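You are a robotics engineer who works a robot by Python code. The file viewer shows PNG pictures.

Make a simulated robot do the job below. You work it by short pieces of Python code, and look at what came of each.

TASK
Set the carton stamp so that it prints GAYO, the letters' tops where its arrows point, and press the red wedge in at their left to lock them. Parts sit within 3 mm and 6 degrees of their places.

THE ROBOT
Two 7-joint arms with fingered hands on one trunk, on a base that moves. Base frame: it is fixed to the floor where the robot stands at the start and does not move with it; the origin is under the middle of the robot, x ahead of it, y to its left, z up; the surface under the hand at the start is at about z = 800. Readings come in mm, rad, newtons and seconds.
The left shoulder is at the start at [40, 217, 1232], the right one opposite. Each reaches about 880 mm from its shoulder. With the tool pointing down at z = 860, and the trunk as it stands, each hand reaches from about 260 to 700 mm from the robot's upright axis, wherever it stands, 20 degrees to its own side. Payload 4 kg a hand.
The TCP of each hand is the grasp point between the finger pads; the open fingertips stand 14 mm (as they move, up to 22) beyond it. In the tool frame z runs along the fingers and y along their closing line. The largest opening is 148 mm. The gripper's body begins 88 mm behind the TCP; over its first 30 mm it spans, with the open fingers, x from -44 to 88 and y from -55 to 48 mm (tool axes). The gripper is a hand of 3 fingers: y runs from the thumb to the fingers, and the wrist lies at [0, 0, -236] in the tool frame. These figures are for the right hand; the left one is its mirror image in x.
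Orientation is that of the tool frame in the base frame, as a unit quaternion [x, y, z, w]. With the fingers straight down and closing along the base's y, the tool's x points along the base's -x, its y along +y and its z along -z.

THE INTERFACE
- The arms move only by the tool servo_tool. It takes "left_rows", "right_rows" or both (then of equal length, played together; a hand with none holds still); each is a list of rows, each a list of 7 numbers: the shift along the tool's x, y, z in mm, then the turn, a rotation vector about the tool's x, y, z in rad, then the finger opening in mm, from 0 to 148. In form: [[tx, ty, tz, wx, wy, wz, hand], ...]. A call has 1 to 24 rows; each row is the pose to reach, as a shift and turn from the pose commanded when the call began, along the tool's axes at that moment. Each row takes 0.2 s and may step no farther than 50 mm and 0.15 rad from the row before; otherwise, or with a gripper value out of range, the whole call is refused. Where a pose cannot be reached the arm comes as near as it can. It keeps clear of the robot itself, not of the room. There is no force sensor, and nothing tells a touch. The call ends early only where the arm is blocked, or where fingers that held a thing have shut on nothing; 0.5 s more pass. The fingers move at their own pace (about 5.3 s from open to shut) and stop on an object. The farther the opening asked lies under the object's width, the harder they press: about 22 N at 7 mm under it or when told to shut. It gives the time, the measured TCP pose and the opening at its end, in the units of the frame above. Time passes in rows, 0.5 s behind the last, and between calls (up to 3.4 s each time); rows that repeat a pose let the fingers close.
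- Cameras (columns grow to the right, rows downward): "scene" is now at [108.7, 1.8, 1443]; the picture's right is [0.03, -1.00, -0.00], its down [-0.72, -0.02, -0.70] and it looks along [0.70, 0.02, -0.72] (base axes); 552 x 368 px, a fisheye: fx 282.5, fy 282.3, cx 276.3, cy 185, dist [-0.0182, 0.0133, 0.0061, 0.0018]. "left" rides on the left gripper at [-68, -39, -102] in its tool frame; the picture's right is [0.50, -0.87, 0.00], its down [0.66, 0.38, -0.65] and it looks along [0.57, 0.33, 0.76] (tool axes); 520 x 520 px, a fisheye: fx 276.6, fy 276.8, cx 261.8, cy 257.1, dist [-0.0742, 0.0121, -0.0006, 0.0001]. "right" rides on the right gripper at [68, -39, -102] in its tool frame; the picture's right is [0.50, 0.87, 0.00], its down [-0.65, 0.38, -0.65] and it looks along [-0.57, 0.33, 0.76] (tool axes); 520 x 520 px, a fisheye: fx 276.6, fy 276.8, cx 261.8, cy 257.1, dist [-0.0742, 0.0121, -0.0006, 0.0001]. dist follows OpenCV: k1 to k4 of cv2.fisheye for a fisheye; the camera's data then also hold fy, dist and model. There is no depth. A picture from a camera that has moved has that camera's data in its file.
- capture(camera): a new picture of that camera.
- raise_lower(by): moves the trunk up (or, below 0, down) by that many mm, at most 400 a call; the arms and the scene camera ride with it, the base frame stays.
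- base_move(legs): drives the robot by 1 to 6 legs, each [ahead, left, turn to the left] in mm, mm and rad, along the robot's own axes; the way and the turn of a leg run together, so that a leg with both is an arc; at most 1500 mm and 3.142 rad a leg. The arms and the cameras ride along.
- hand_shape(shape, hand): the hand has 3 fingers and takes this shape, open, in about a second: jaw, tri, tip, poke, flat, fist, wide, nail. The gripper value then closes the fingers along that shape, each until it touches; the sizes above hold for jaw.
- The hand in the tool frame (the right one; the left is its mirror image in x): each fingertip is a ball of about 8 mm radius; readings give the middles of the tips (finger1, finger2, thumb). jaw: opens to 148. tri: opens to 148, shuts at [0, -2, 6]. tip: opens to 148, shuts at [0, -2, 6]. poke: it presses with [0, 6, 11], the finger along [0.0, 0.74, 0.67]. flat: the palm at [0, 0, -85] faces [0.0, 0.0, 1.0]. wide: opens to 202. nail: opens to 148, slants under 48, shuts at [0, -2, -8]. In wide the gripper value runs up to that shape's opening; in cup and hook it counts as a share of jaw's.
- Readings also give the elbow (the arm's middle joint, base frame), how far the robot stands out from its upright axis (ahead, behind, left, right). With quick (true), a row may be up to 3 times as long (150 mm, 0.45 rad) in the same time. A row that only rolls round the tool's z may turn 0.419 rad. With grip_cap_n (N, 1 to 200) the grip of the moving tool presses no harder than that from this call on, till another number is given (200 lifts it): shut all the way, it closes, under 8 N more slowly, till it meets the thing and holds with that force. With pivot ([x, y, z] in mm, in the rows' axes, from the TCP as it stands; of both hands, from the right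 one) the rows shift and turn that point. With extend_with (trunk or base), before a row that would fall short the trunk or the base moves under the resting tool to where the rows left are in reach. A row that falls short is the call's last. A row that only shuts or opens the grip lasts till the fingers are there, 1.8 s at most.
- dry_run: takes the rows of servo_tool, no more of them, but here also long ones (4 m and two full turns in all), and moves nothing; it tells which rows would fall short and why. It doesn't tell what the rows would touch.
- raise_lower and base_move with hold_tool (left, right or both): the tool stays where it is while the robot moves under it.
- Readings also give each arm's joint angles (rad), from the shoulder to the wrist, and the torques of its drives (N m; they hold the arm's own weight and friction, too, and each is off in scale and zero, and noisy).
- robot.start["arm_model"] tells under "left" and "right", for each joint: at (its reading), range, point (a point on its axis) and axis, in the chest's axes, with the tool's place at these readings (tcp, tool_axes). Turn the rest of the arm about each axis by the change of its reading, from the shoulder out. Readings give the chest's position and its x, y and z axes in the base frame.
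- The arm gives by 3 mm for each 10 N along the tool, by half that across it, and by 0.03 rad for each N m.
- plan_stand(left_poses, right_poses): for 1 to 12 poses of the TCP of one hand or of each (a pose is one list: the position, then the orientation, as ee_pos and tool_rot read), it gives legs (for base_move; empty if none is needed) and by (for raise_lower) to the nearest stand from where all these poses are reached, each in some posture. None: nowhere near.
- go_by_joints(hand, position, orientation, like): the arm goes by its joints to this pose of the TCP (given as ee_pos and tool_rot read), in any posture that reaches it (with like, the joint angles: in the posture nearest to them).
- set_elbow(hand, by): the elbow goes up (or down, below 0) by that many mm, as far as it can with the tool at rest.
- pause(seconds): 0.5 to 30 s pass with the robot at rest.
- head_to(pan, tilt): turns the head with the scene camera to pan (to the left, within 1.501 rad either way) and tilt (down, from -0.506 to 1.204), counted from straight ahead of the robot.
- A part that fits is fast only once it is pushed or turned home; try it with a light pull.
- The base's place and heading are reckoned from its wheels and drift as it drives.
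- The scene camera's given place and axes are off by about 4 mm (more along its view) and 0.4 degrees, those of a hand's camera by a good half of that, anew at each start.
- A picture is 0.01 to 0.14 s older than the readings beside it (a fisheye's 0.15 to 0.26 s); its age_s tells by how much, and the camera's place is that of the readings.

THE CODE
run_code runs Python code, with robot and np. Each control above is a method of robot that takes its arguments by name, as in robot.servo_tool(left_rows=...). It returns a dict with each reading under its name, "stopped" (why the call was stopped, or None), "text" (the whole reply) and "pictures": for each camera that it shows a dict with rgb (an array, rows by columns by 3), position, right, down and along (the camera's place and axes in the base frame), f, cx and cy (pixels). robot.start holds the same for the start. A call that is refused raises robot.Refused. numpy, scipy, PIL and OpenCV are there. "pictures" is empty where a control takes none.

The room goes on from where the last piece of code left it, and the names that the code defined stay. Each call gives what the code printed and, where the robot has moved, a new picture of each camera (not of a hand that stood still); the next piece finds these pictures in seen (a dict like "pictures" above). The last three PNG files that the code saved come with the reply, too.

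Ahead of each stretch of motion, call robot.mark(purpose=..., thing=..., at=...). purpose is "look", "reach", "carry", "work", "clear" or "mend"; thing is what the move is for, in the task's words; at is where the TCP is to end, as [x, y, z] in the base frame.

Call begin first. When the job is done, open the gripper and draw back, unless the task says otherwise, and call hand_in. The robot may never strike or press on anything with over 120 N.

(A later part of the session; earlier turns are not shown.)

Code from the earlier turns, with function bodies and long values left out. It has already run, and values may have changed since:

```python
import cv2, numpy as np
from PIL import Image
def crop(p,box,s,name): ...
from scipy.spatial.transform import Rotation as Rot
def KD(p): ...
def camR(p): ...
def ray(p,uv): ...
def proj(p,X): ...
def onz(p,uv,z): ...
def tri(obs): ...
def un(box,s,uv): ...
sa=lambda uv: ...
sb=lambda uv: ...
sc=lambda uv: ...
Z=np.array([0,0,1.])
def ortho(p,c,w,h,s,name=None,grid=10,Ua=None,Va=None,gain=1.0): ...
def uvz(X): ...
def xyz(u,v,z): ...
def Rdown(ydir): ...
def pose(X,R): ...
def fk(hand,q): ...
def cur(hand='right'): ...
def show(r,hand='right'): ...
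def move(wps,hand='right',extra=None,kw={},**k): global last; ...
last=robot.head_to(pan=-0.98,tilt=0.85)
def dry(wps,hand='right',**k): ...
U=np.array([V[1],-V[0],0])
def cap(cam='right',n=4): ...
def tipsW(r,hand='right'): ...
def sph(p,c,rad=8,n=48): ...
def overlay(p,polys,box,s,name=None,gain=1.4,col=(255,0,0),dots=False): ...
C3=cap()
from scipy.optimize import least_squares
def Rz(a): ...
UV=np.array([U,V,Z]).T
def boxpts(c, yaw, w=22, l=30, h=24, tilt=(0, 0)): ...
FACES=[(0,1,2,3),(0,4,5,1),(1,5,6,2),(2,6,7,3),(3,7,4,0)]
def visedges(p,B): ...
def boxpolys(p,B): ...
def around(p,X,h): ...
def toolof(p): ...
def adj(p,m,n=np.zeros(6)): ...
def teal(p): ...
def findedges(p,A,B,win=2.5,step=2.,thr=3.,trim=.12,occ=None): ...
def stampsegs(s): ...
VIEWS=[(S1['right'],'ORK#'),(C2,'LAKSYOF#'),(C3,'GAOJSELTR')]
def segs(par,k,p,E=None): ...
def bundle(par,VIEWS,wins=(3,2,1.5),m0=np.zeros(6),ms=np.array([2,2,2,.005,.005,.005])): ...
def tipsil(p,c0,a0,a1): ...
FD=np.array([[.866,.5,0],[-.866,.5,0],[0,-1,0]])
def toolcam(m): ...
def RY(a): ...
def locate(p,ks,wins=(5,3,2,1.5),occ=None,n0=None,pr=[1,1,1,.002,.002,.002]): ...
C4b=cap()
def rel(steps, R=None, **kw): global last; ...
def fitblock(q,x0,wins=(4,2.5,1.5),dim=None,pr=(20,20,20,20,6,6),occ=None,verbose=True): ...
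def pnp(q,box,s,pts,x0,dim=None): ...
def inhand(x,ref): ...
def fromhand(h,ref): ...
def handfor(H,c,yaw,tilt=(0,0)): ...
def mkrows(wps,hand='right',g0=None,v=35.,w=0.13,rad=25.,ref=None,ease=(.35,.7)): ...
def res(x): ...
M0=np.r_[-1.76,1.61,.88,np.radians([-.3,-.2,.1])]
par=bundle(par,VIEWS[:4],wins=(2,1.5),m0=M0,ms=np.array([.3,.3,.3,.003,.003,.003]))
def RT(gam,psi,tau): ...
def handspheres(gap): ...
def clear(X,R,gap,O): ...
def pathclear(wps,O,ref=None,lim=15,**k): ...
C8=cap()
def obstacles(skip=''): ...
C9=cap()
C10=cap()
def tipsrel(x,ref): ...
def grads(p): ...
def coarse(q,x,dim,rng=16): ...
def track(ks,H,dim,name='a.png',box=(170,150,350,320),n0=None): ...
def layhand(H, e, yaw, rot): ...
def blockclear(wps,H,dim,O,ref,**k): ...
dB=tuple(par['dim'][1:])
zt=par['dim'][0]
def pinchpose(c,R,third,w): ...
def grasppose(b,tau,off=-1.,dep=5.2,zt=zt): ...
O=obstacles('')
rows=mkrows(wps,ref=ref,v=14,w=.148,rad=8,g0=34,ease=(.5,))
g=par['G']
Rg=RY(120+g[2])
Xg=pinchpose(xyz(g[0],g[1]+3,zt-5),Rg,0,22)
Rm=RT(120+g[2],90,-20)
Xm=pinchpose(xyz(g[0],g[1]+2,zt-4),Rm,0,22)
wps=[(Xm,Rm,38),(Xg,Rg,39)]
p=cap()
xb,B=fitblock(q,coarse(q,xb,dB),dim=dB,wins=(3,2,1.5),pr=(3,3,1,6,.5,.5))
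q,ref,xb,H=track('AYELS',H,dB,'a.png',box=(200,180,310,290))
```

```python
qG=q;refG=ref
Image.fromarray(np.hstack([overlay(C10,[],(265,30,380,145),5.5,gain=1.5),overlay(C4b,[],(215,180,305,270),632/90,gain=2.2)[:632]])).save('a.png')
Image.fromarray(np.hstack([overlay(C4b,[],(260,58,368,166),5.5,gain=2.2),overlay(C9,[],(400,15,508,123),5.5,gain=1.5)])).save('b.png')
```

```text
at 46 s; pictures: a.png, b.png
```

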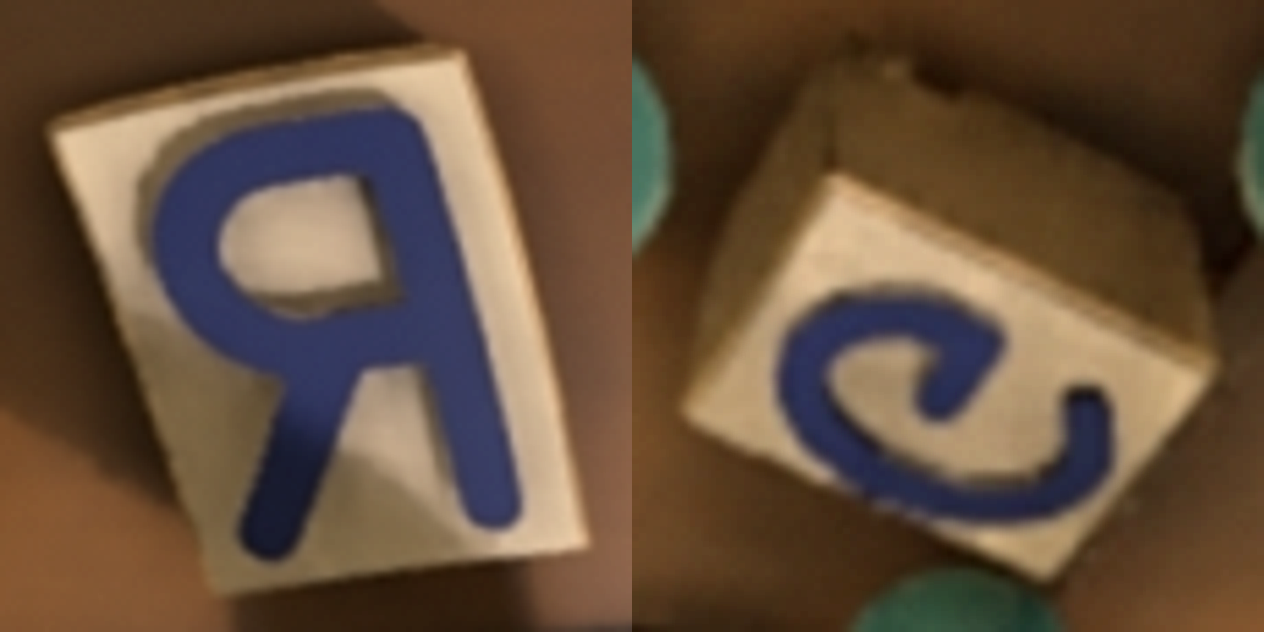

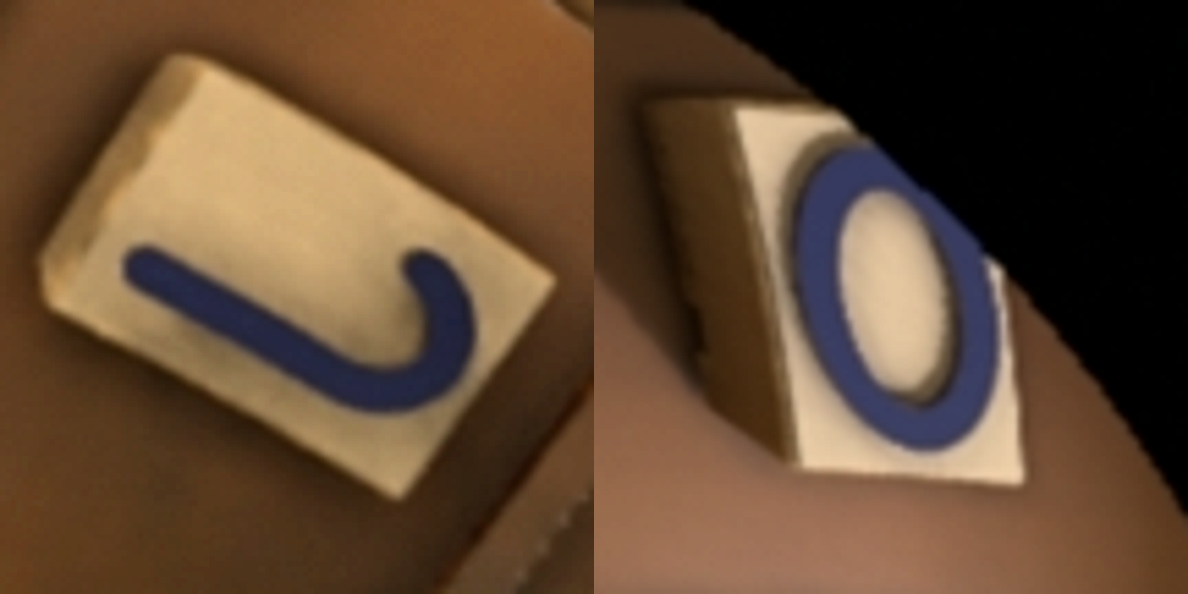

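```python
INS=1.0
def boxpts(c,yaw,w=22,l=30,h=24,tilt=(0,0)):
    S=np.array([[-.5,-.5,0],[.5,-.5,0],[.5,.5,0],[-.5,.5,0]]);i=INS if w>20 else 0
    L=np.vstack([S*[w-i,l-i,0],S*[w,l,0]-[0,0,h],S*[w,l,0]-[0,0,1.5*i]])
    Rm=Rot.from_rotvec(np.radians([tilt[0],tilt[1],0])).as_matrix()@Rz(yaw)
    return (np.array(c)+L@Rm.T)@UV.T
def visedges(p,B):
    c=B[:8].mean(0);E=set()
    for f in FACES:
        m=B[list(f)].mean(0);n=m-c;n/=np.linalg.norm(n);d=p['position']-m;d/=np.linalg.norm(d)
        if n@d>0.1:
            for i in range(4):
                a,b=sorted((f[i],f[(i+1)%4]));E.add((a+8,b) if b-a==4 else (a,b))
    return sorted(E)
Gnow=par['G'].copy();par['G']=np.array([-401.6,726.6,-1.2])
VIEWS=VIEWS[:5]+[(C8,'#OKS'),(C9,'RO'),(C10,'R')]
par['n5']=np.r_[.57,.88,-.52,np.radians([.13,.16,.45])];par['n6']=np.r_[1.78,1.26,-1.06,np.radians([.2,0,-.1])];par['n7']=np.r_[.28,1.33,-.16,np.radians([.14,0,.12])]
VIEWS[2]=(C3,'GAOSELTR');VIEWS[3]=(C4b,'GAELSOT')
par=bundle(par,VIEWS,wins=(3,2,1.5),m0=M0,ms=np.array([.3,.3,.3,.003,.003,.003]))
for k in par: print(k,par[k] if k[0] not in 'mn' else (par[k][:3],np.degrees(par[k][3:])))
```

```text
cost 297.3284666124523 3825
m (array([-1.6 ,  1.48,  1.02]), array([-0.33, -0.38,  0.08]))
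dim [829.27  22.84  30.25  21.08]
# [-427.12  463.43  886.55    0.04  109.16   31.5   148.49   45.95]
G [-401.05  726.27   -1.24]
A [-465.98  720.5   -79.18]
Y [-382.48  678.98    7.65]
O [-460.4   606.13    1.75]
S [-457.49  668.57    1.  ]
J [-334.61  738.5     1.49]
E [-337.    668.57   -2.06]
T [-331.34  595.55   -4.41]
L [-517.6   736.76    1.42]
F [-397.09  600.93    0.77]
K [-517.62  669.     -2.21]
R [-518.09  600.41    1.33]
n0 (array([-0.47, -0.57,  0.03]), array([-0.1 , -0.01,  0.12]))
n1 (array([ 0.28, -0.63, -0.78]), array([-0.05,  0.16, -0.02]))
n2 (array([-1.33, -0.66, -0.47]), array([-0.04,  0.15,  0.08]))
n3 (array([-0.14,  0.15,  1.33]), array([0.02, 0.01, 0.1 ]))
n4 (array([ 0.2 , -0.4 ,  0.19]), array([-0.03,  0.09, -0.57]))
n5 (array([ 0.08,  0.04, -0.43]), array([ 0.  , -0.1 ,  0.22]))
n6 (array([ 1.47,  0.85, -0.6 ]), array([ 0.15, -0.12,  0.07]))
n7 (array([-0.08,  1.21,  0.73]), array([0.07, 0.02, 0.  ]))
at 46 s; pictures: none, as the robot has not moved
```

```python
MM=par['m'].copy();par['G']=Gnow;dB=(22.7,30.2,21.5);zt=par['dim'][0];st=par['#'];uR=st[0]+st[4]/2
def fitheld(q,ref,x0,dim,pair,axis,wins=(3,2,1.5),pr=(2,2,2,6,6,6),sig=.4):
    x=np.array(x0,float);x0=x.copy();bp=lambda x:boxpts(x[:3],x[3],*dim,tilt=x[4:])
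    mid=ref[0]+ref[1]@np.array(last['right_fingertips'])[list(pair)].mean(0)
    for win in wins:
        B=bp(x);O=[(i,j)+e for i,j in visedges(q,B) for e in findedges(q,B[i],B[j],win,step=1.5,thr=2.)]
        i,j,t,e,nn,w=[np.array(a) for a in zip(*O)];w=np.sqrt(w)
        def res(x):
            B=bp(x);a=((proj(q,B[i]+t[:,None]*(B[j]-B[i]))-e)*nn).sum(1)/.5;d=B[1]-B[0] if axis==0 else B[3]-B[0]
            return np.r_[w*np.sign(a)*np.sqrt(np.log1p(a*a))*.5,(x-x0)/pr,(mid-B[8:].mean(0)*.85-B[4:8].mean(0)*.15)@d/np.linalg.norm(d)/sig]
        s=least_squares(res,x,x_scale='jac');x=s.x
    print('held',x,'pts',len(t),'cost %.1f'%s.cost,'bottom',uvz(bp(x)[4:8].mean(0)));return x,bp(x)
pG=cap(n=8);q,ref=locate(pG,'AYELS')
x=pnp(q,(200,180),1000/110,{3:(462,420),2:(672,692),1:(262,888),0:(40,682),7:(490,172)},xb,dim=dB)
for x0 in (x,fromhand((np.array([-12.3,-6,.8]),H[1]),ref)):
    x,B=fitheld(q,ref,coarse(q,x0,dB),dB,(1,2),0);tipsrel(x,ref)
overlay(q,boxpolys(q,B),(200,180,310,290),9,'a.png',dots=True,gain=3)
```

```text
locate n [ 1.53  1.78 -3.04] [-0.03  0.16  0.1 ] pts 403 cost 57.0 TCP [-393.99  748.59  832.4 ] yaw 118.68 tilt [ 0.31 -0.24]
pnp [-389.2   732.94  829.79    1.92    1.29    2.07] 7.763563759910515
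held [-392.99  735.62  834.98    2.18    2.97    3.72] pts 123 cost 11.0 bottom [-394.39  736.73  813.56]
tips in block frame [[0.5, 24.9, -7.5], [16.4, 4.2, -7.5], [-17.8, 4.3, -10.0]]
held [-393.17  735.76  835.27    2.22    3.1     3.79] pts 120 cost 5.2 bottom [-394.59  736.92  813.85]
tips in block frame [[0.7, 24.7, -7.8], [16.6, 4.0, -7.7], [-17.6, 4.1, -10.3]]
at 46 s; pictures: a.png
```

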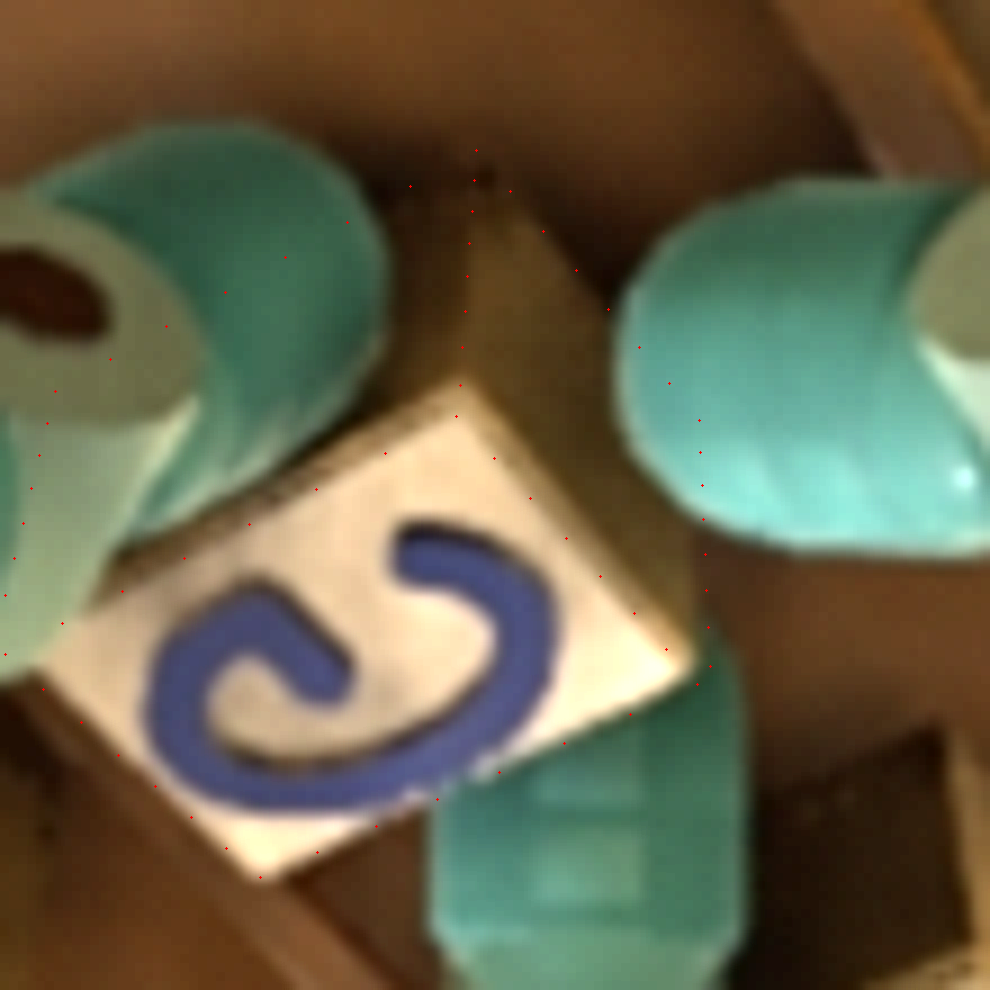

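```python
dB=(22.1,29.9,22.)
x,B=fitheld(q,ref,x,dB,(1,2),0,sig=.8);tipsrel(x,ref);H=inhand(x,ref);print(H[0])
Xt,Rt=handfor(H,[uR-14,st[1],st[2]+22+6],0);print(uvz(Xt),np.degrees(uvz(Rt[:,2])))
O=obstacles('G')
wps=[(ref[0]+xyz(0,-2,38),ref[1],20),(xyz(-388,560,925),Rt,20),(Xt+12*Z,Rt,20),(Xt,Rt,20)]
pathclear(wps,O,ref=ref,rad=15);blockclear(wps,H,dB,O,ref,rad=15)
rows=mkrows(wps,ref=ref,v=22,rad=15,ease=(.25,.5,.8));d=robot.dry_run(right_rows=rows)['text'];print(len(rows),d)
assert d.startswith('every')
robot.mark(purpose='carry',thing='letter G',at=(Xt-15*Z).tolist())
r=move(wps,ref=ref,v=22,rad=15,ease=(.25,.5,.8))
def track(ks,H,dim,pair,axis,name='a.png',box=(150,120,370,340),sig=.8,gain=1.5):
    p=cap();q,ref=locate(p,ks,wins=(6,4,2,1.5))
    x,B=fitheld(q,ref,coarse(q,fromhand(H,ref),dim,rng=10),dim,pair,axis,sig=sig);H2=inhand(x,ref)
    print('in hand',H2[0],'moved',H2[0]-H[0],'turned',np.degrees(Rot.from_matrix(H[1].T@H2[1]).as_rotvec()));tipsrel(x,ref)
    overlay(q,boxpolys(q,B)+[np.linspace(a,b,25) for a,b in stampsegs(par['#'])],box,1050/(box[2]-box[0]),name,dots=True,gain=gain);return q,ref,x,H2
q,ref,xb,H2=track('#',H,dB,(1,2),0);print('aim',uvz(Xt))
```

```text
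held [-393.1   735.72  835.07    2.45    2.45    2.05] pts 126 cost 2.8 bottom [-393.89  736.66  813.1 ]
tips in block frame [[0.6, 24.8, -7.3], [16.3, 4.1, -8.0], [-18.0, 4.4, -9.5]]
[-11.74  -5.4   -2.61]
[-386.78  476.2   911.3 ] [  2.24  -2.8  -57.18]
{'board': (9.4, 'f1_2'), 'stamp': (9.7, 'th_2'), 'J': (11.7, 'f2_1')}
load {'table': 15.8, 'board': 3.6, 'stamp': 6.0, 'cradle': 17.5}
18 every row is in reach
right fingertips at the last pose, as now bent (base frame): [[620.0, 30.0, 911.0], [593.0, 29.0, 909.0], [613.0, 56.0, 908.0]]
t 49.5 stop None uvz [-383.78  475.98  914.4 ] yaw 116.08 tilt [ 2.27 -2.92] gap 22.5 tips [[10.7, 6.0, 3.5], [-16.7, 10.2, 5.9], [0.7, -19.7, 6.0]]
   q [1.686, 1.286, -2.012, 2.257, -2.143, 1.513, 0.077] tq [8.95, -2.0, 4.64, 0.42, 0.09, -0.11, 0.04] elbow [-217.09  690.26 1231.9 ] chest [141.1, -35.5, 1230.4]
locate n [1.56 1.85 1.27] [ 0.03 -0.13 -0.03] pts 459 cost 56.7 TCP [-385.82  475.78  915.25] yaw 116.15 tilt [ 2.1  -2.77]
held [-386.19  461.98  918.34   -4.81   -0.55   -0.71] pts 105 cost 3.1 bottom [-385.92  461.77  896.34]
in hand [-12.39  -6.39  -2.43] moved [-0.65 -0.99  0.18] turned [-0.54 -0.88 -4.74]
tips in block frame [[-1.1, 25.9, -6.9], [16.7, 4.5, -8.0], [-17.9, 4.0, -9.1]]
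aim [-386.78  476.2   911.3 ]
at 50 s; pictures: scene, right, a.png
```

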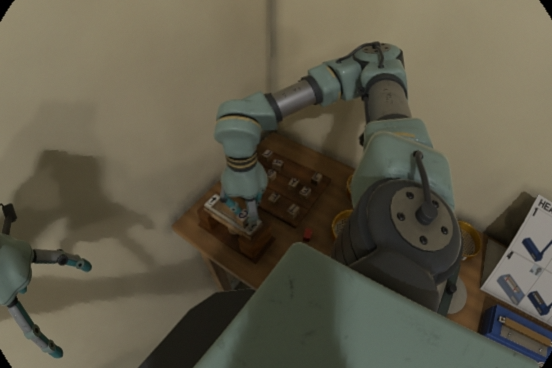

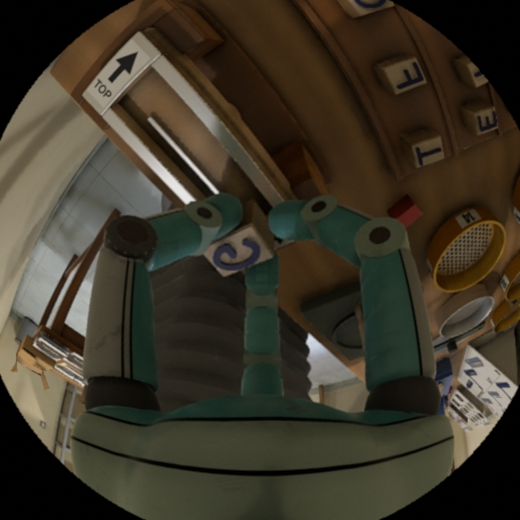

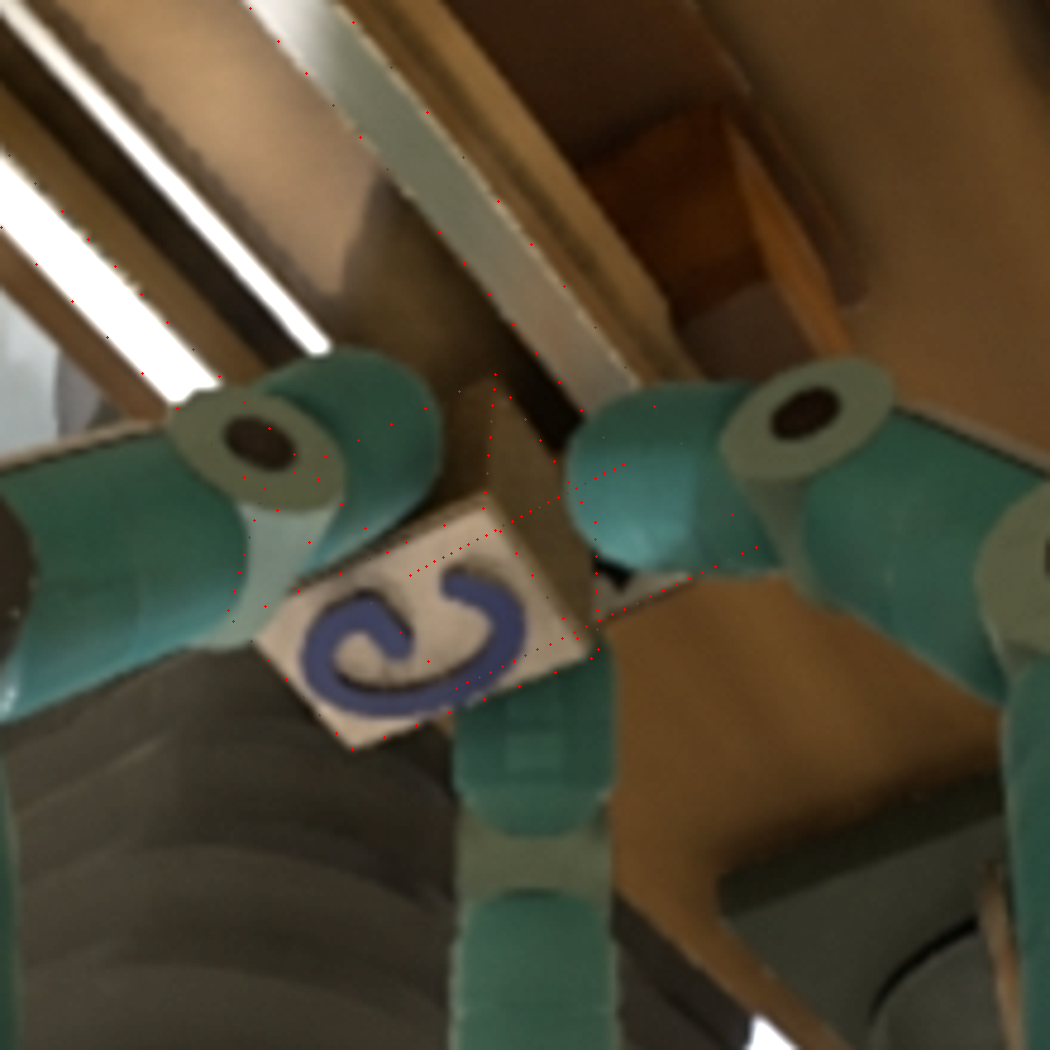

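```python
H=H2;Xt,Rt=handfor(H,[uR-13.3,st[1],st[2]+22+2],0)
r=move([(Xt,Rt,20)],ref=ref,v=4,w=.04)
q,ref,xb,H=track('#',H,dB,(1,2),0,box=(180,150,340,310),gain=2);print('aim',uvz(Xt))
```

```text
t 50.8 stop None uvz [-384.47  476.96  908.3 ] yaw 120.81 tilt [ 1.09 -1.89] gap 22.7 tips [[10.7, 6.0, 3.5], [-16.7, 10.2, 5.9], [0.7, -19.7, 6.0]]
   q [1.672, 1.278, -2.026, 2.265, -2.183, 1.497, 0.03] tq [8.37, -2.33, 4.28, 0.85, 0.05, -0.18, -0.04] elbow [-222.46  688.15 1231.4 ] chest [140.9, -35.6, 1230.4]
locate n [ 0.63  2.99 -0.84] [ 0.09 -0.13 -0.06] pts 464 cost 62.9 TCP [-386.84  476.62  907.29] yaw 120.74 tilt [ 1.09 -2.  ]
held [-385.8   463.38  910.31   -1.17   -3.34    0.5 ] pts 117 cost 2.8 bottom [-385.99  462.1   888.34]
in hand [-12.02  -5.88  -2.53] moved [ 0.37  0.51 -0.11] turned [-3.44 -0.01 -0.93]
tips in block frame [[-1.8, 25.7, -5.5], [16.3, 4.7, -7.9], [-18.2, 3.7, -8.9]]
aim [-386.67  477.24  907.59]
at 51 s; pictures: scene, right, a.png
```

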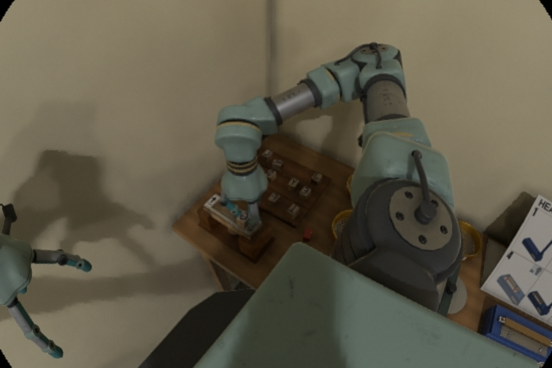

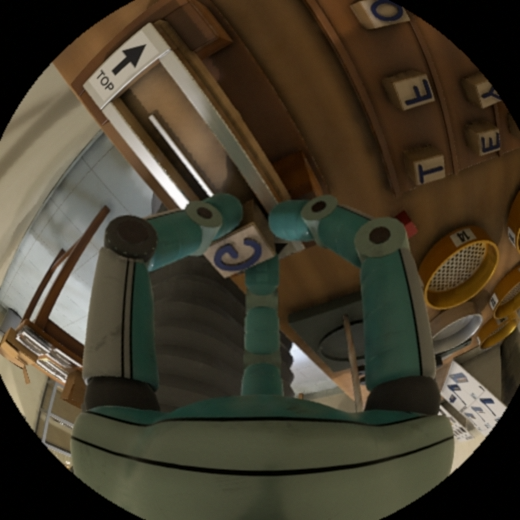

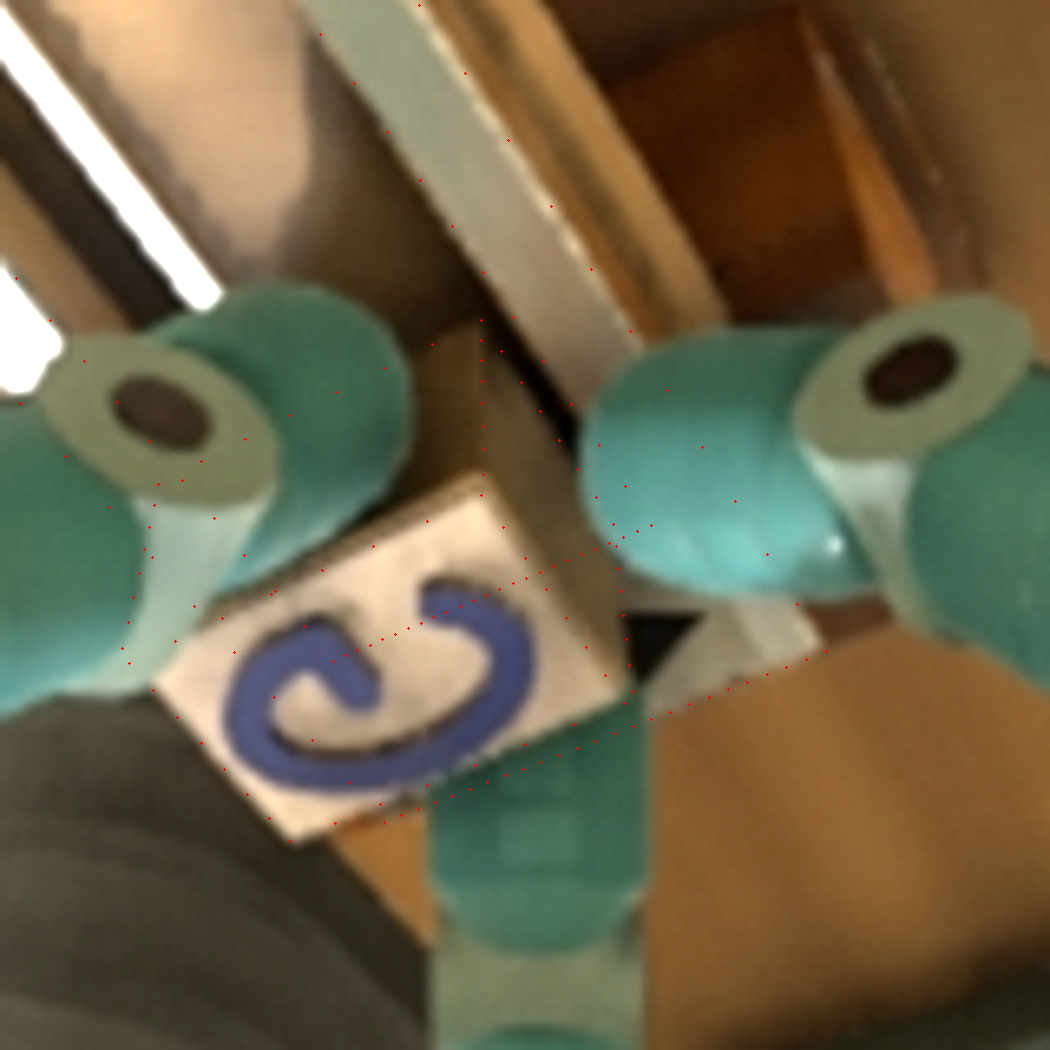

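```python
r=rel([(0,1.5,0,1,20),(0,1.6,-1.5,1,20),(0,1.4,-3.5,1,20),(0,1.2,-6,1,20)],R=ref[1])
q,ref,xb,H=track('#',H,dB,(1,2),0,box=(180,150,340,310),gain=2)
```

```text
t 51.9 stop None uvz [-384.42  477.24  903.8 ] yaw 121.73 tilt [ 1.39 -2.1 ] gap 22.6 tips [[10.7, 6.0, 3.5], [-16.1, 11.0, 5.9], [0.7, -19.7, 6.0]]
   q [1.662, 1.279, -2.028, 2.255, -2.182, 1.485, 0.005] tq [7.22, -1.84, 2.77, -0.14, -0.07, -0.41, 0.02] elbow [-219.22  690.33 1229.1 ] chest [141.2, -34.1, 1230.3]
locate n [ 1.09  1.86 -0.56] [ 0.14 -0.16  0.06] pts 449 cost 55.4 TCP [-386.98  477.86  903.63] yaw 121.91 tilt [ 1.18 -1.99]
held [-385.4   467.13  908.23    2.44   -8.81    0.25] pts 126 cost 4.1 bottom [-385.5   463.76  886.49]
in hand [-10.12  -4.35  -4.19] moved [ 1.9   1.53 -1.65] turned [-5.46 -0.02  2.42]
tips in block frame [[-1.0, 24.0, -4.9], [16.6, 3.5, -9.3], [-18.4, 3.1, -10.4]]
at 52 s; pictures: scene, right, a.png
```

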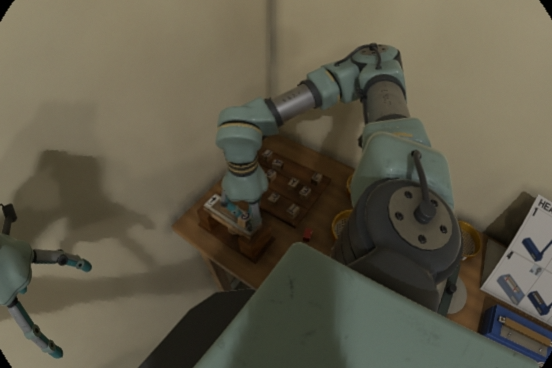

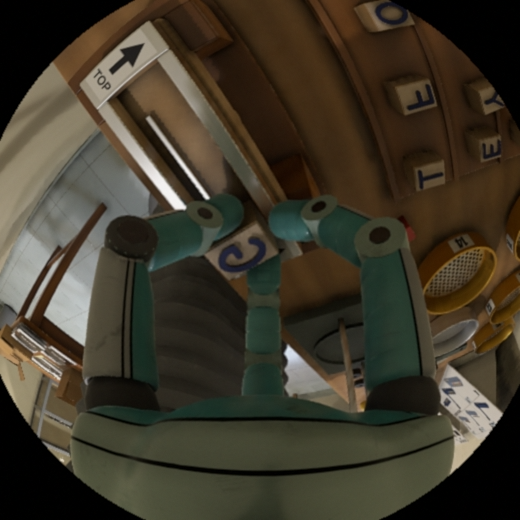

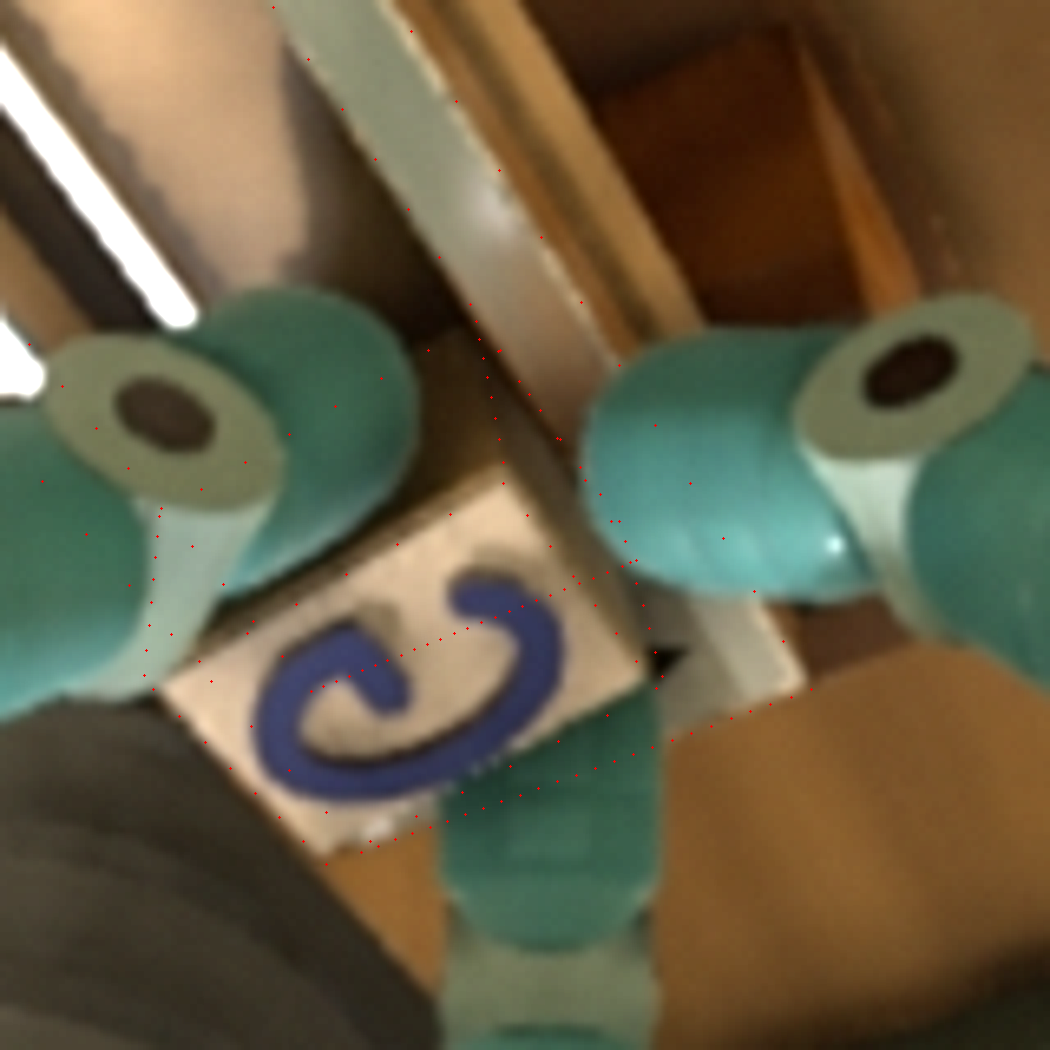

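```python
def relp(piv,steps,**kw):
    # steps: (du,dv,dz, rot_u,rot_v,rot_z deg, gap), cumulative, about the pivot (uvz)
    global last
    X,R=ref;pv=UV@np.array(piv,float);rows=[]
    for s in steps:
        w=UV@np.radians(s[3:6]);Xn=pv+Rot.from_rotvec(w).apply(X-pv)+xyz(*s[:3]);rows.append(list(map(float,np.r_[R.T@(Xn-X),R.T@w,s[6]])))
    last=robot.servo_tool(right_rows=rows,**kw);show(last);return last
r=relp([-383.7,462.7,884.2],[(-.4,.2,1.5,1.5,0,-.3,20),(-1.2,.7,2.5,5,0,-.8,20),(-1.8,1.0,2.2,8,0,-1,20)])
q,ref,xb,H=track('#',H,dB,(1,2),0,box=(180,150,340,310),gain=2)
```

```text
t 53.0 stop None uvz [-386.85  476.86  906.  ] yaw 121.32 tilt [1.57 5.95] gap 22.5 tips [[10.7, 6.0, 3.5], [-16.1, 11.0, 5.9], [0.0, -18.2, 6.0]]
   q [1.679, 1.178, -2.058, 2.293, -2.311, 1.627, 0.119] tq [10.33, -2.17, 4.33, 1.02, -0.09, -0.21, 0.09] elbow [-252.24  673.61 1232.7 ] chest [140.3, -34.8, 1230.8]
locate n [ 0.69  0.09 -0.42] [ 0.17 -0.07  0.  ] pts 459 cost 67.9 TCP [-388.89  476.34  905.26] yaw 121.26 tilt [1.31 5.81]
held [-386.99  466.56  908.42    2.72   -6.3     1.6 ] pts 118 cost 3.9 bottom [-387.61  464.14  886.56]
in hand [-9.08 -3.17 -4.09] moved [1.04 1.17 0.09] turned [-5.26  1.61  0.99]
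tips in block frame [[-1.0, 22.9, -3.0], [16.4, 2.5, -8.7], [-16.9, 3.0, -10.7]]
at 53 s; pictures: scene, right, a.png
```

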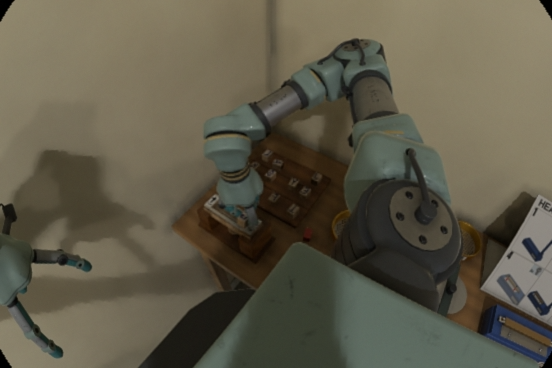

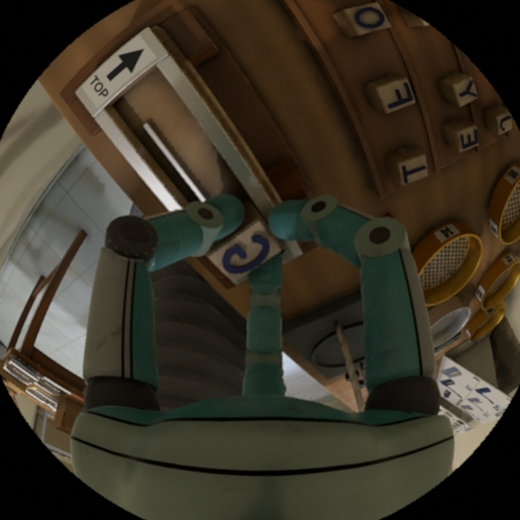

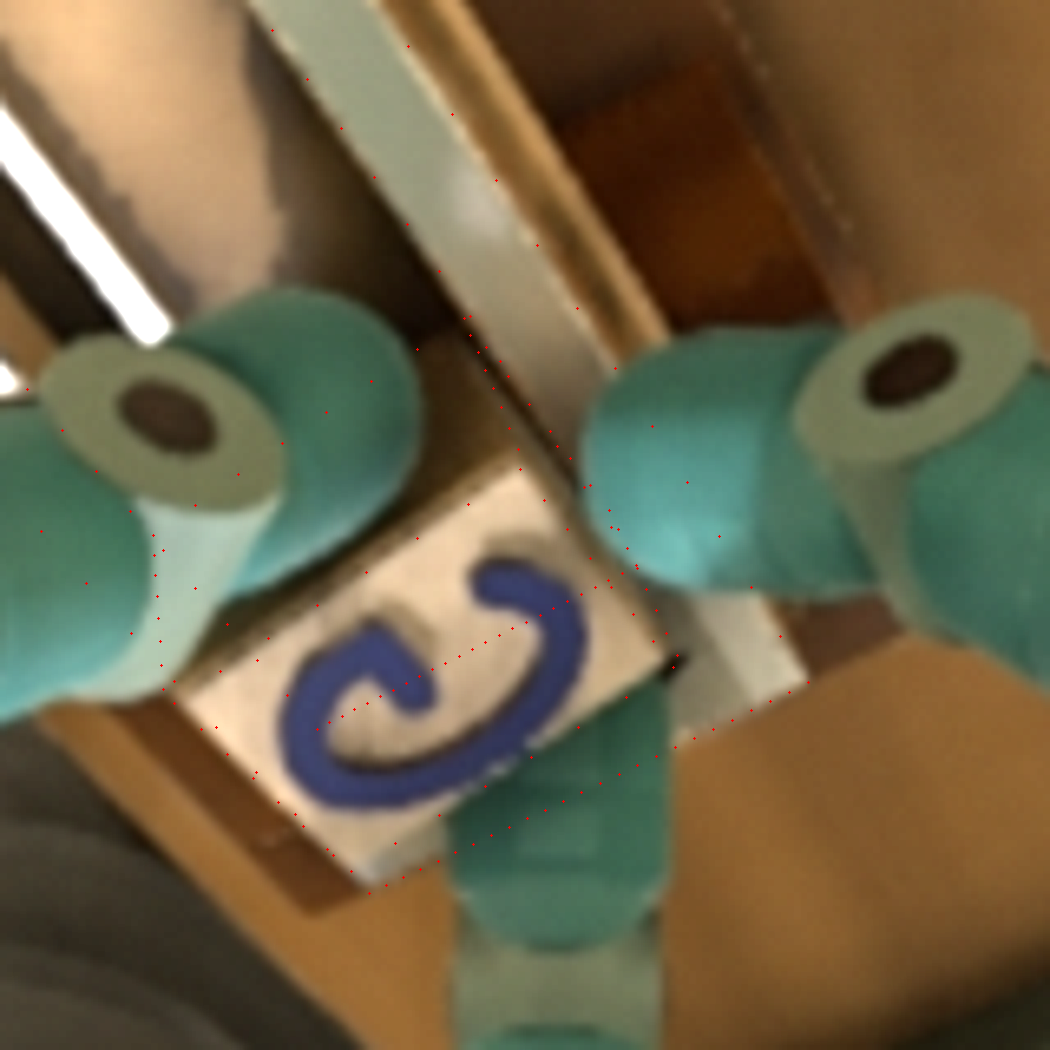

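```python
r=relp([-386,463,884.5],[(0,0,1.5,.5,0,-.5,20),(0,.4,2.7,2,0,-1.6,20),(0,.6,2.7,3.5,0,-2.2,20)])
q,ref,xb,H=track('#',H,dB,(1,2),0,box=(190,165,310,285),gain=2.3)
```

```text
t 54.0 stop None uvz [-386.29  473.82  907.1 ] yaw 119.25 tilt [1.84 9.51] gap 22.5 tips [[13.6, 6.7, 3.7], [-16.1, 11.0, 5.9], [-0.2, -18.8, 6.4]]
   q [1.686, 1.131, -2.068, 2.311, -2.358, 1.698, 0.194] tq [10.94, -2.58, 4.27, 0.96, -0.01, 0.06, 0.02] elbow [-269.76  668.4  1240.3 ] chest [140.2, -34.6, 1230.8]
locate n [0.41 2.66 0.26] [ 0.11 -0.1   0.05] pts 431 cost 64.0 TCP [-388.35  474.77  907.98] yaw 119.33 tilt [1.61 9.5 ]
held [-387.66  464.29  910.79    0.42   -0.19    0.35] pts 132 cost 4.8 bottom [-387.8   464.22  888.79]
in hand [-9.02 -4.08 -4.49] moved [ 0.06 -0.91 -0.39] turned [ 2.25 -1.42 -0.22]
tips in block frame [[-1.1, 26.1, -3.9], [17.0, 2.7, -9.5], [-16.8, 2.6, -11.2]]
at 54 s; pictures: scene, right, a.png
```

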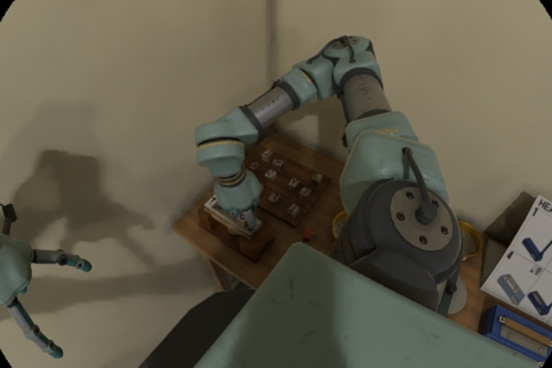

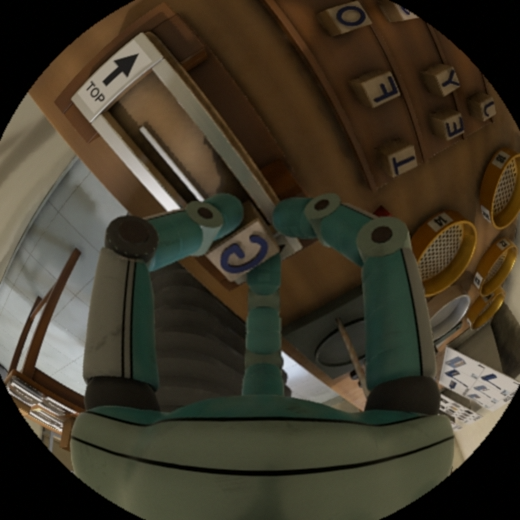

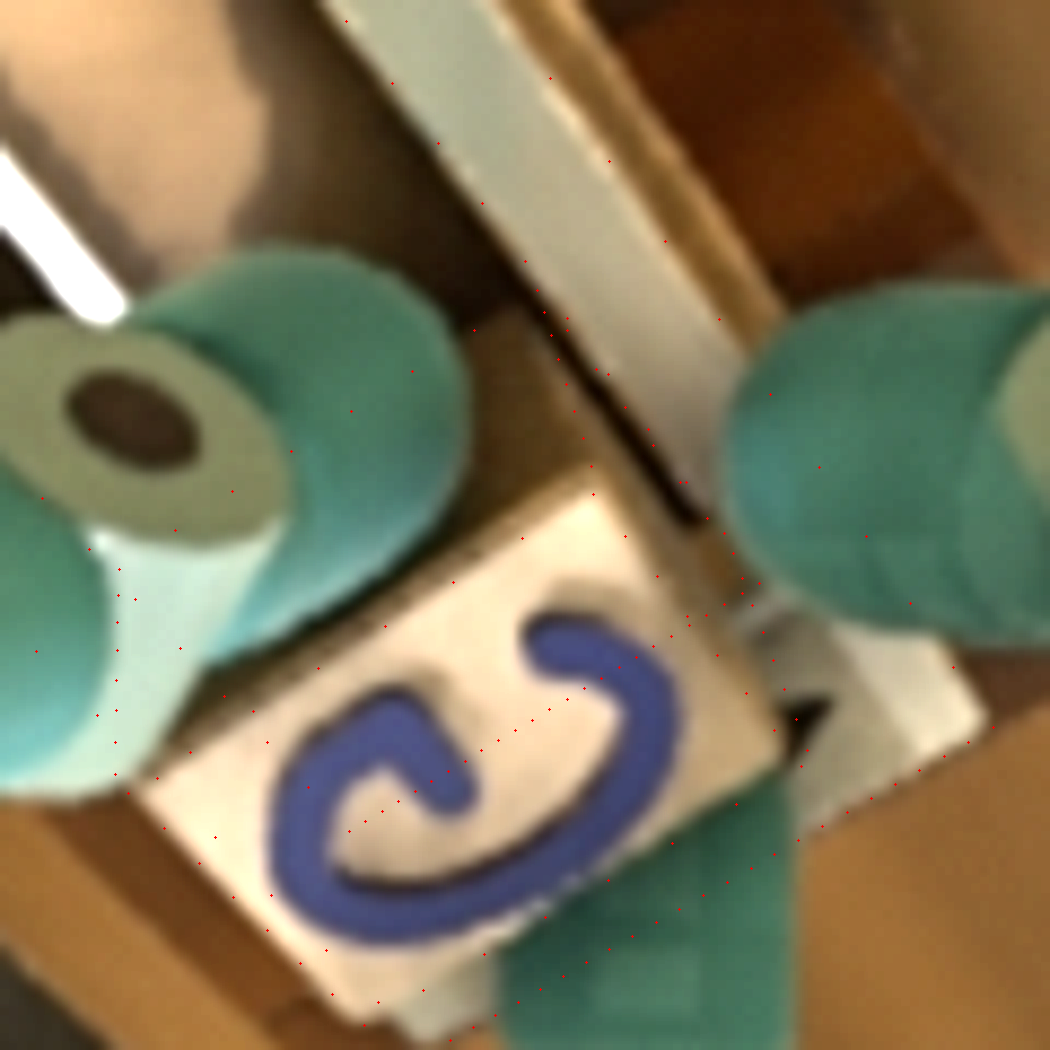

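```python
r=rel([(.3,.7,-.3,-.3,20),(.6,.8,-1.8,-.3,20),(.8,.8,-3.5,-.3,20)],R=ref[1])
q,ref,xb,H=track('#',H,dB,(1,2),0,box=(190,165,310,285),gain=2.3)
```

```text
t 55.0 stop None uvz [-386.39  477.07  905.2 ] yaw 118.67 tilt [1.95 9.41] gap 22.6 tips [[13.6, 6.7, 3.7], [-16.1, 11.0, 5.9], [-0.2, -18.8, 6.4]]
   q [1.677, 1.133, -2.068, 2.307, -2.36, 1.695, 0.201] tq [9.45, -2.44, 4.75, 0.61, 0.29, -0.11, 0.01] elbow [-266.6  673.1 1235.8] chest [140.4, -34.9, 1230.8]
locate n [ 0.65  1.55 -0.17] [ 0.12 -0.15  0.08] pts 462 cost 59.4 TCP [-387.61  476.35  906.06] yaw 118.86 tilt [1.69 9.46]
held [-387.52  466.36  909.06   -1.35   -6.19    1.62] pts 107 cost 3.9 bottom [-388.14  463.99  887.2 ]
in hand [-8.32 -4.28 -4.6 ] moved [ 0.7  -0.2  -0.11] turned [-6.    1.19 -1.32]
tips in block frame [[-1.1, 25.8, -1.4], [17.6, 3.6, -9.0], [-16.1, 2.9, -11.5]]
at 55 s; pictures: scene, a.png
```

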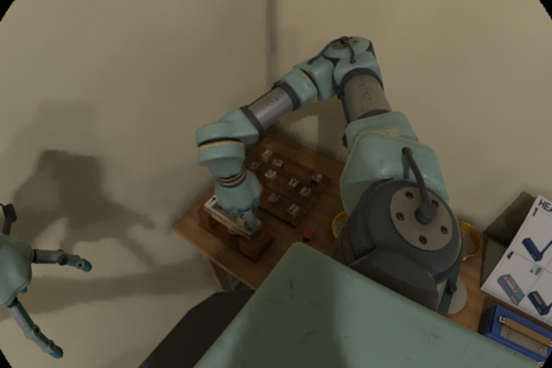

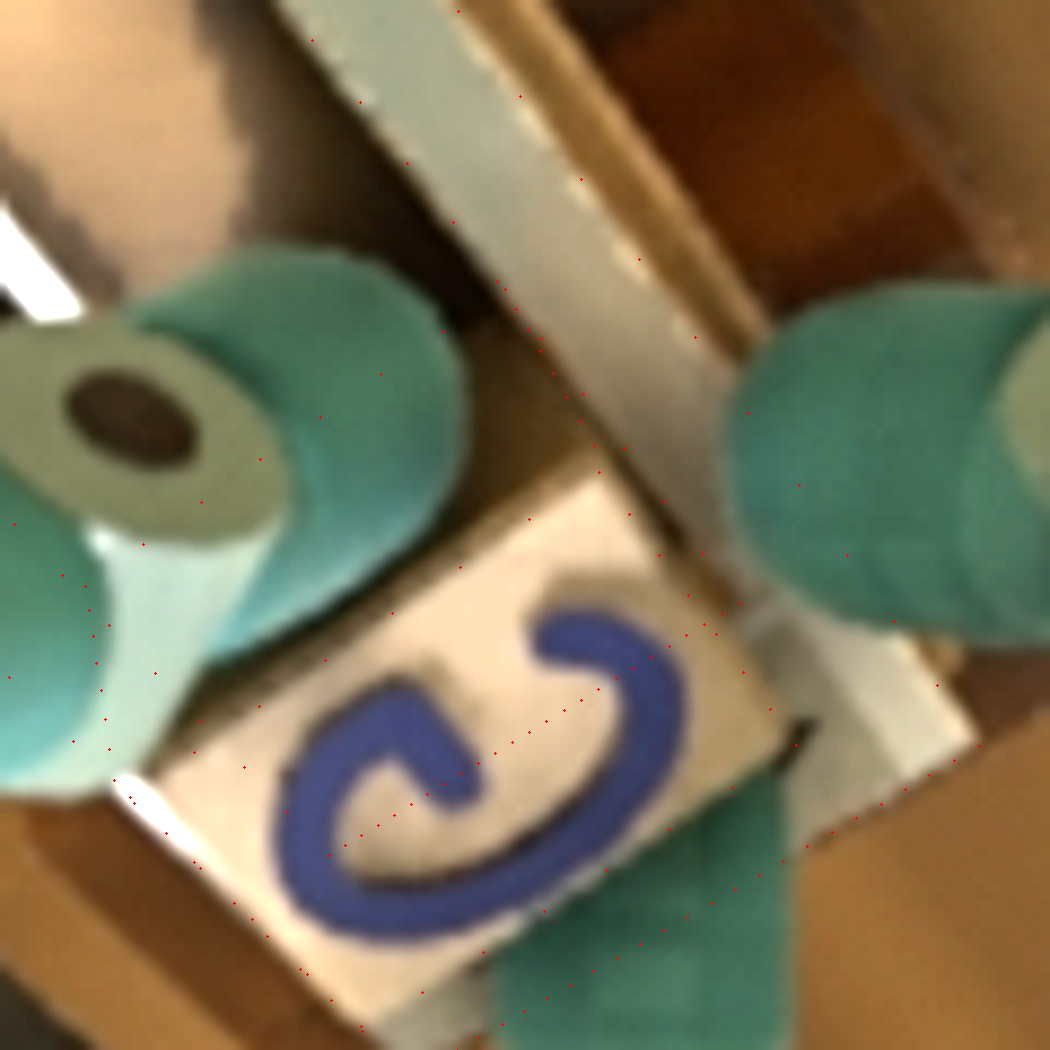

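```python
qprev=q
r=rel([(0,0,2,0,20),(0,0,3.3,.3,20),(0,.6,3.3,.6,20),(0,1.3,3.3,.8,20)],R=ref[1])
q,ref,xb,H=track('#',H,dB,(1,2),0,box=(190,165,310,285),gain=2.3)
Image.fromarray(np.vstack([ortho(a,xyz(-392,st[1]+5,st[2]),80,44,12,None,5,gain=2.6) for a in (qprev,q)])).save('b.png');print(uvz(q['position']))
```

```text
t 55.8 stop None uvz [-384.29  476.35  908.4 ] yaw 119.25 tilt [2.   9.48] gap 22.1 tips [[12.5, 7.5, 4.2], [-15.8, 10.3, 6.0], [-0.2, -18.8, 6.4]]
   q [1.684, 1.136, -2.068, 2.313, -2.356, 1.698, 0.188] tq [11.01, -1.35, 4.15, 0.33, 0.09, -0.04, -0.05] elbow [-266.84  672.57 1237.6 ] chest [140.2, -34.7, 1230.8]
locate n [ 0.17  1.72 -1.28] [ 0.04 -0.09 -0.15] pts 438 cost 64.6 TCP [-387.07  475.63  907.74] yaw 119.14 tilt [1.91 9.32]
held [-386.12  464.2   908.7    -1.47   -3.05    0.7 ] pts 142 cost 8.8 bottom [-386.39  463.03  886.73]
in hand [-10.23  -4.47  -2.77] moved [-1.92 -0.19  1.83] turned [ 3.32 -0.55 -0.35]
tips in block frame [[-0.9, 26.6, -1.3], [15.9, 4.4, -7.4], [-17.1, 3.5, -9.3]]
[-455.57  498.97 1011.18]
at 56 s; pictures: scene, a.png, b.png
```

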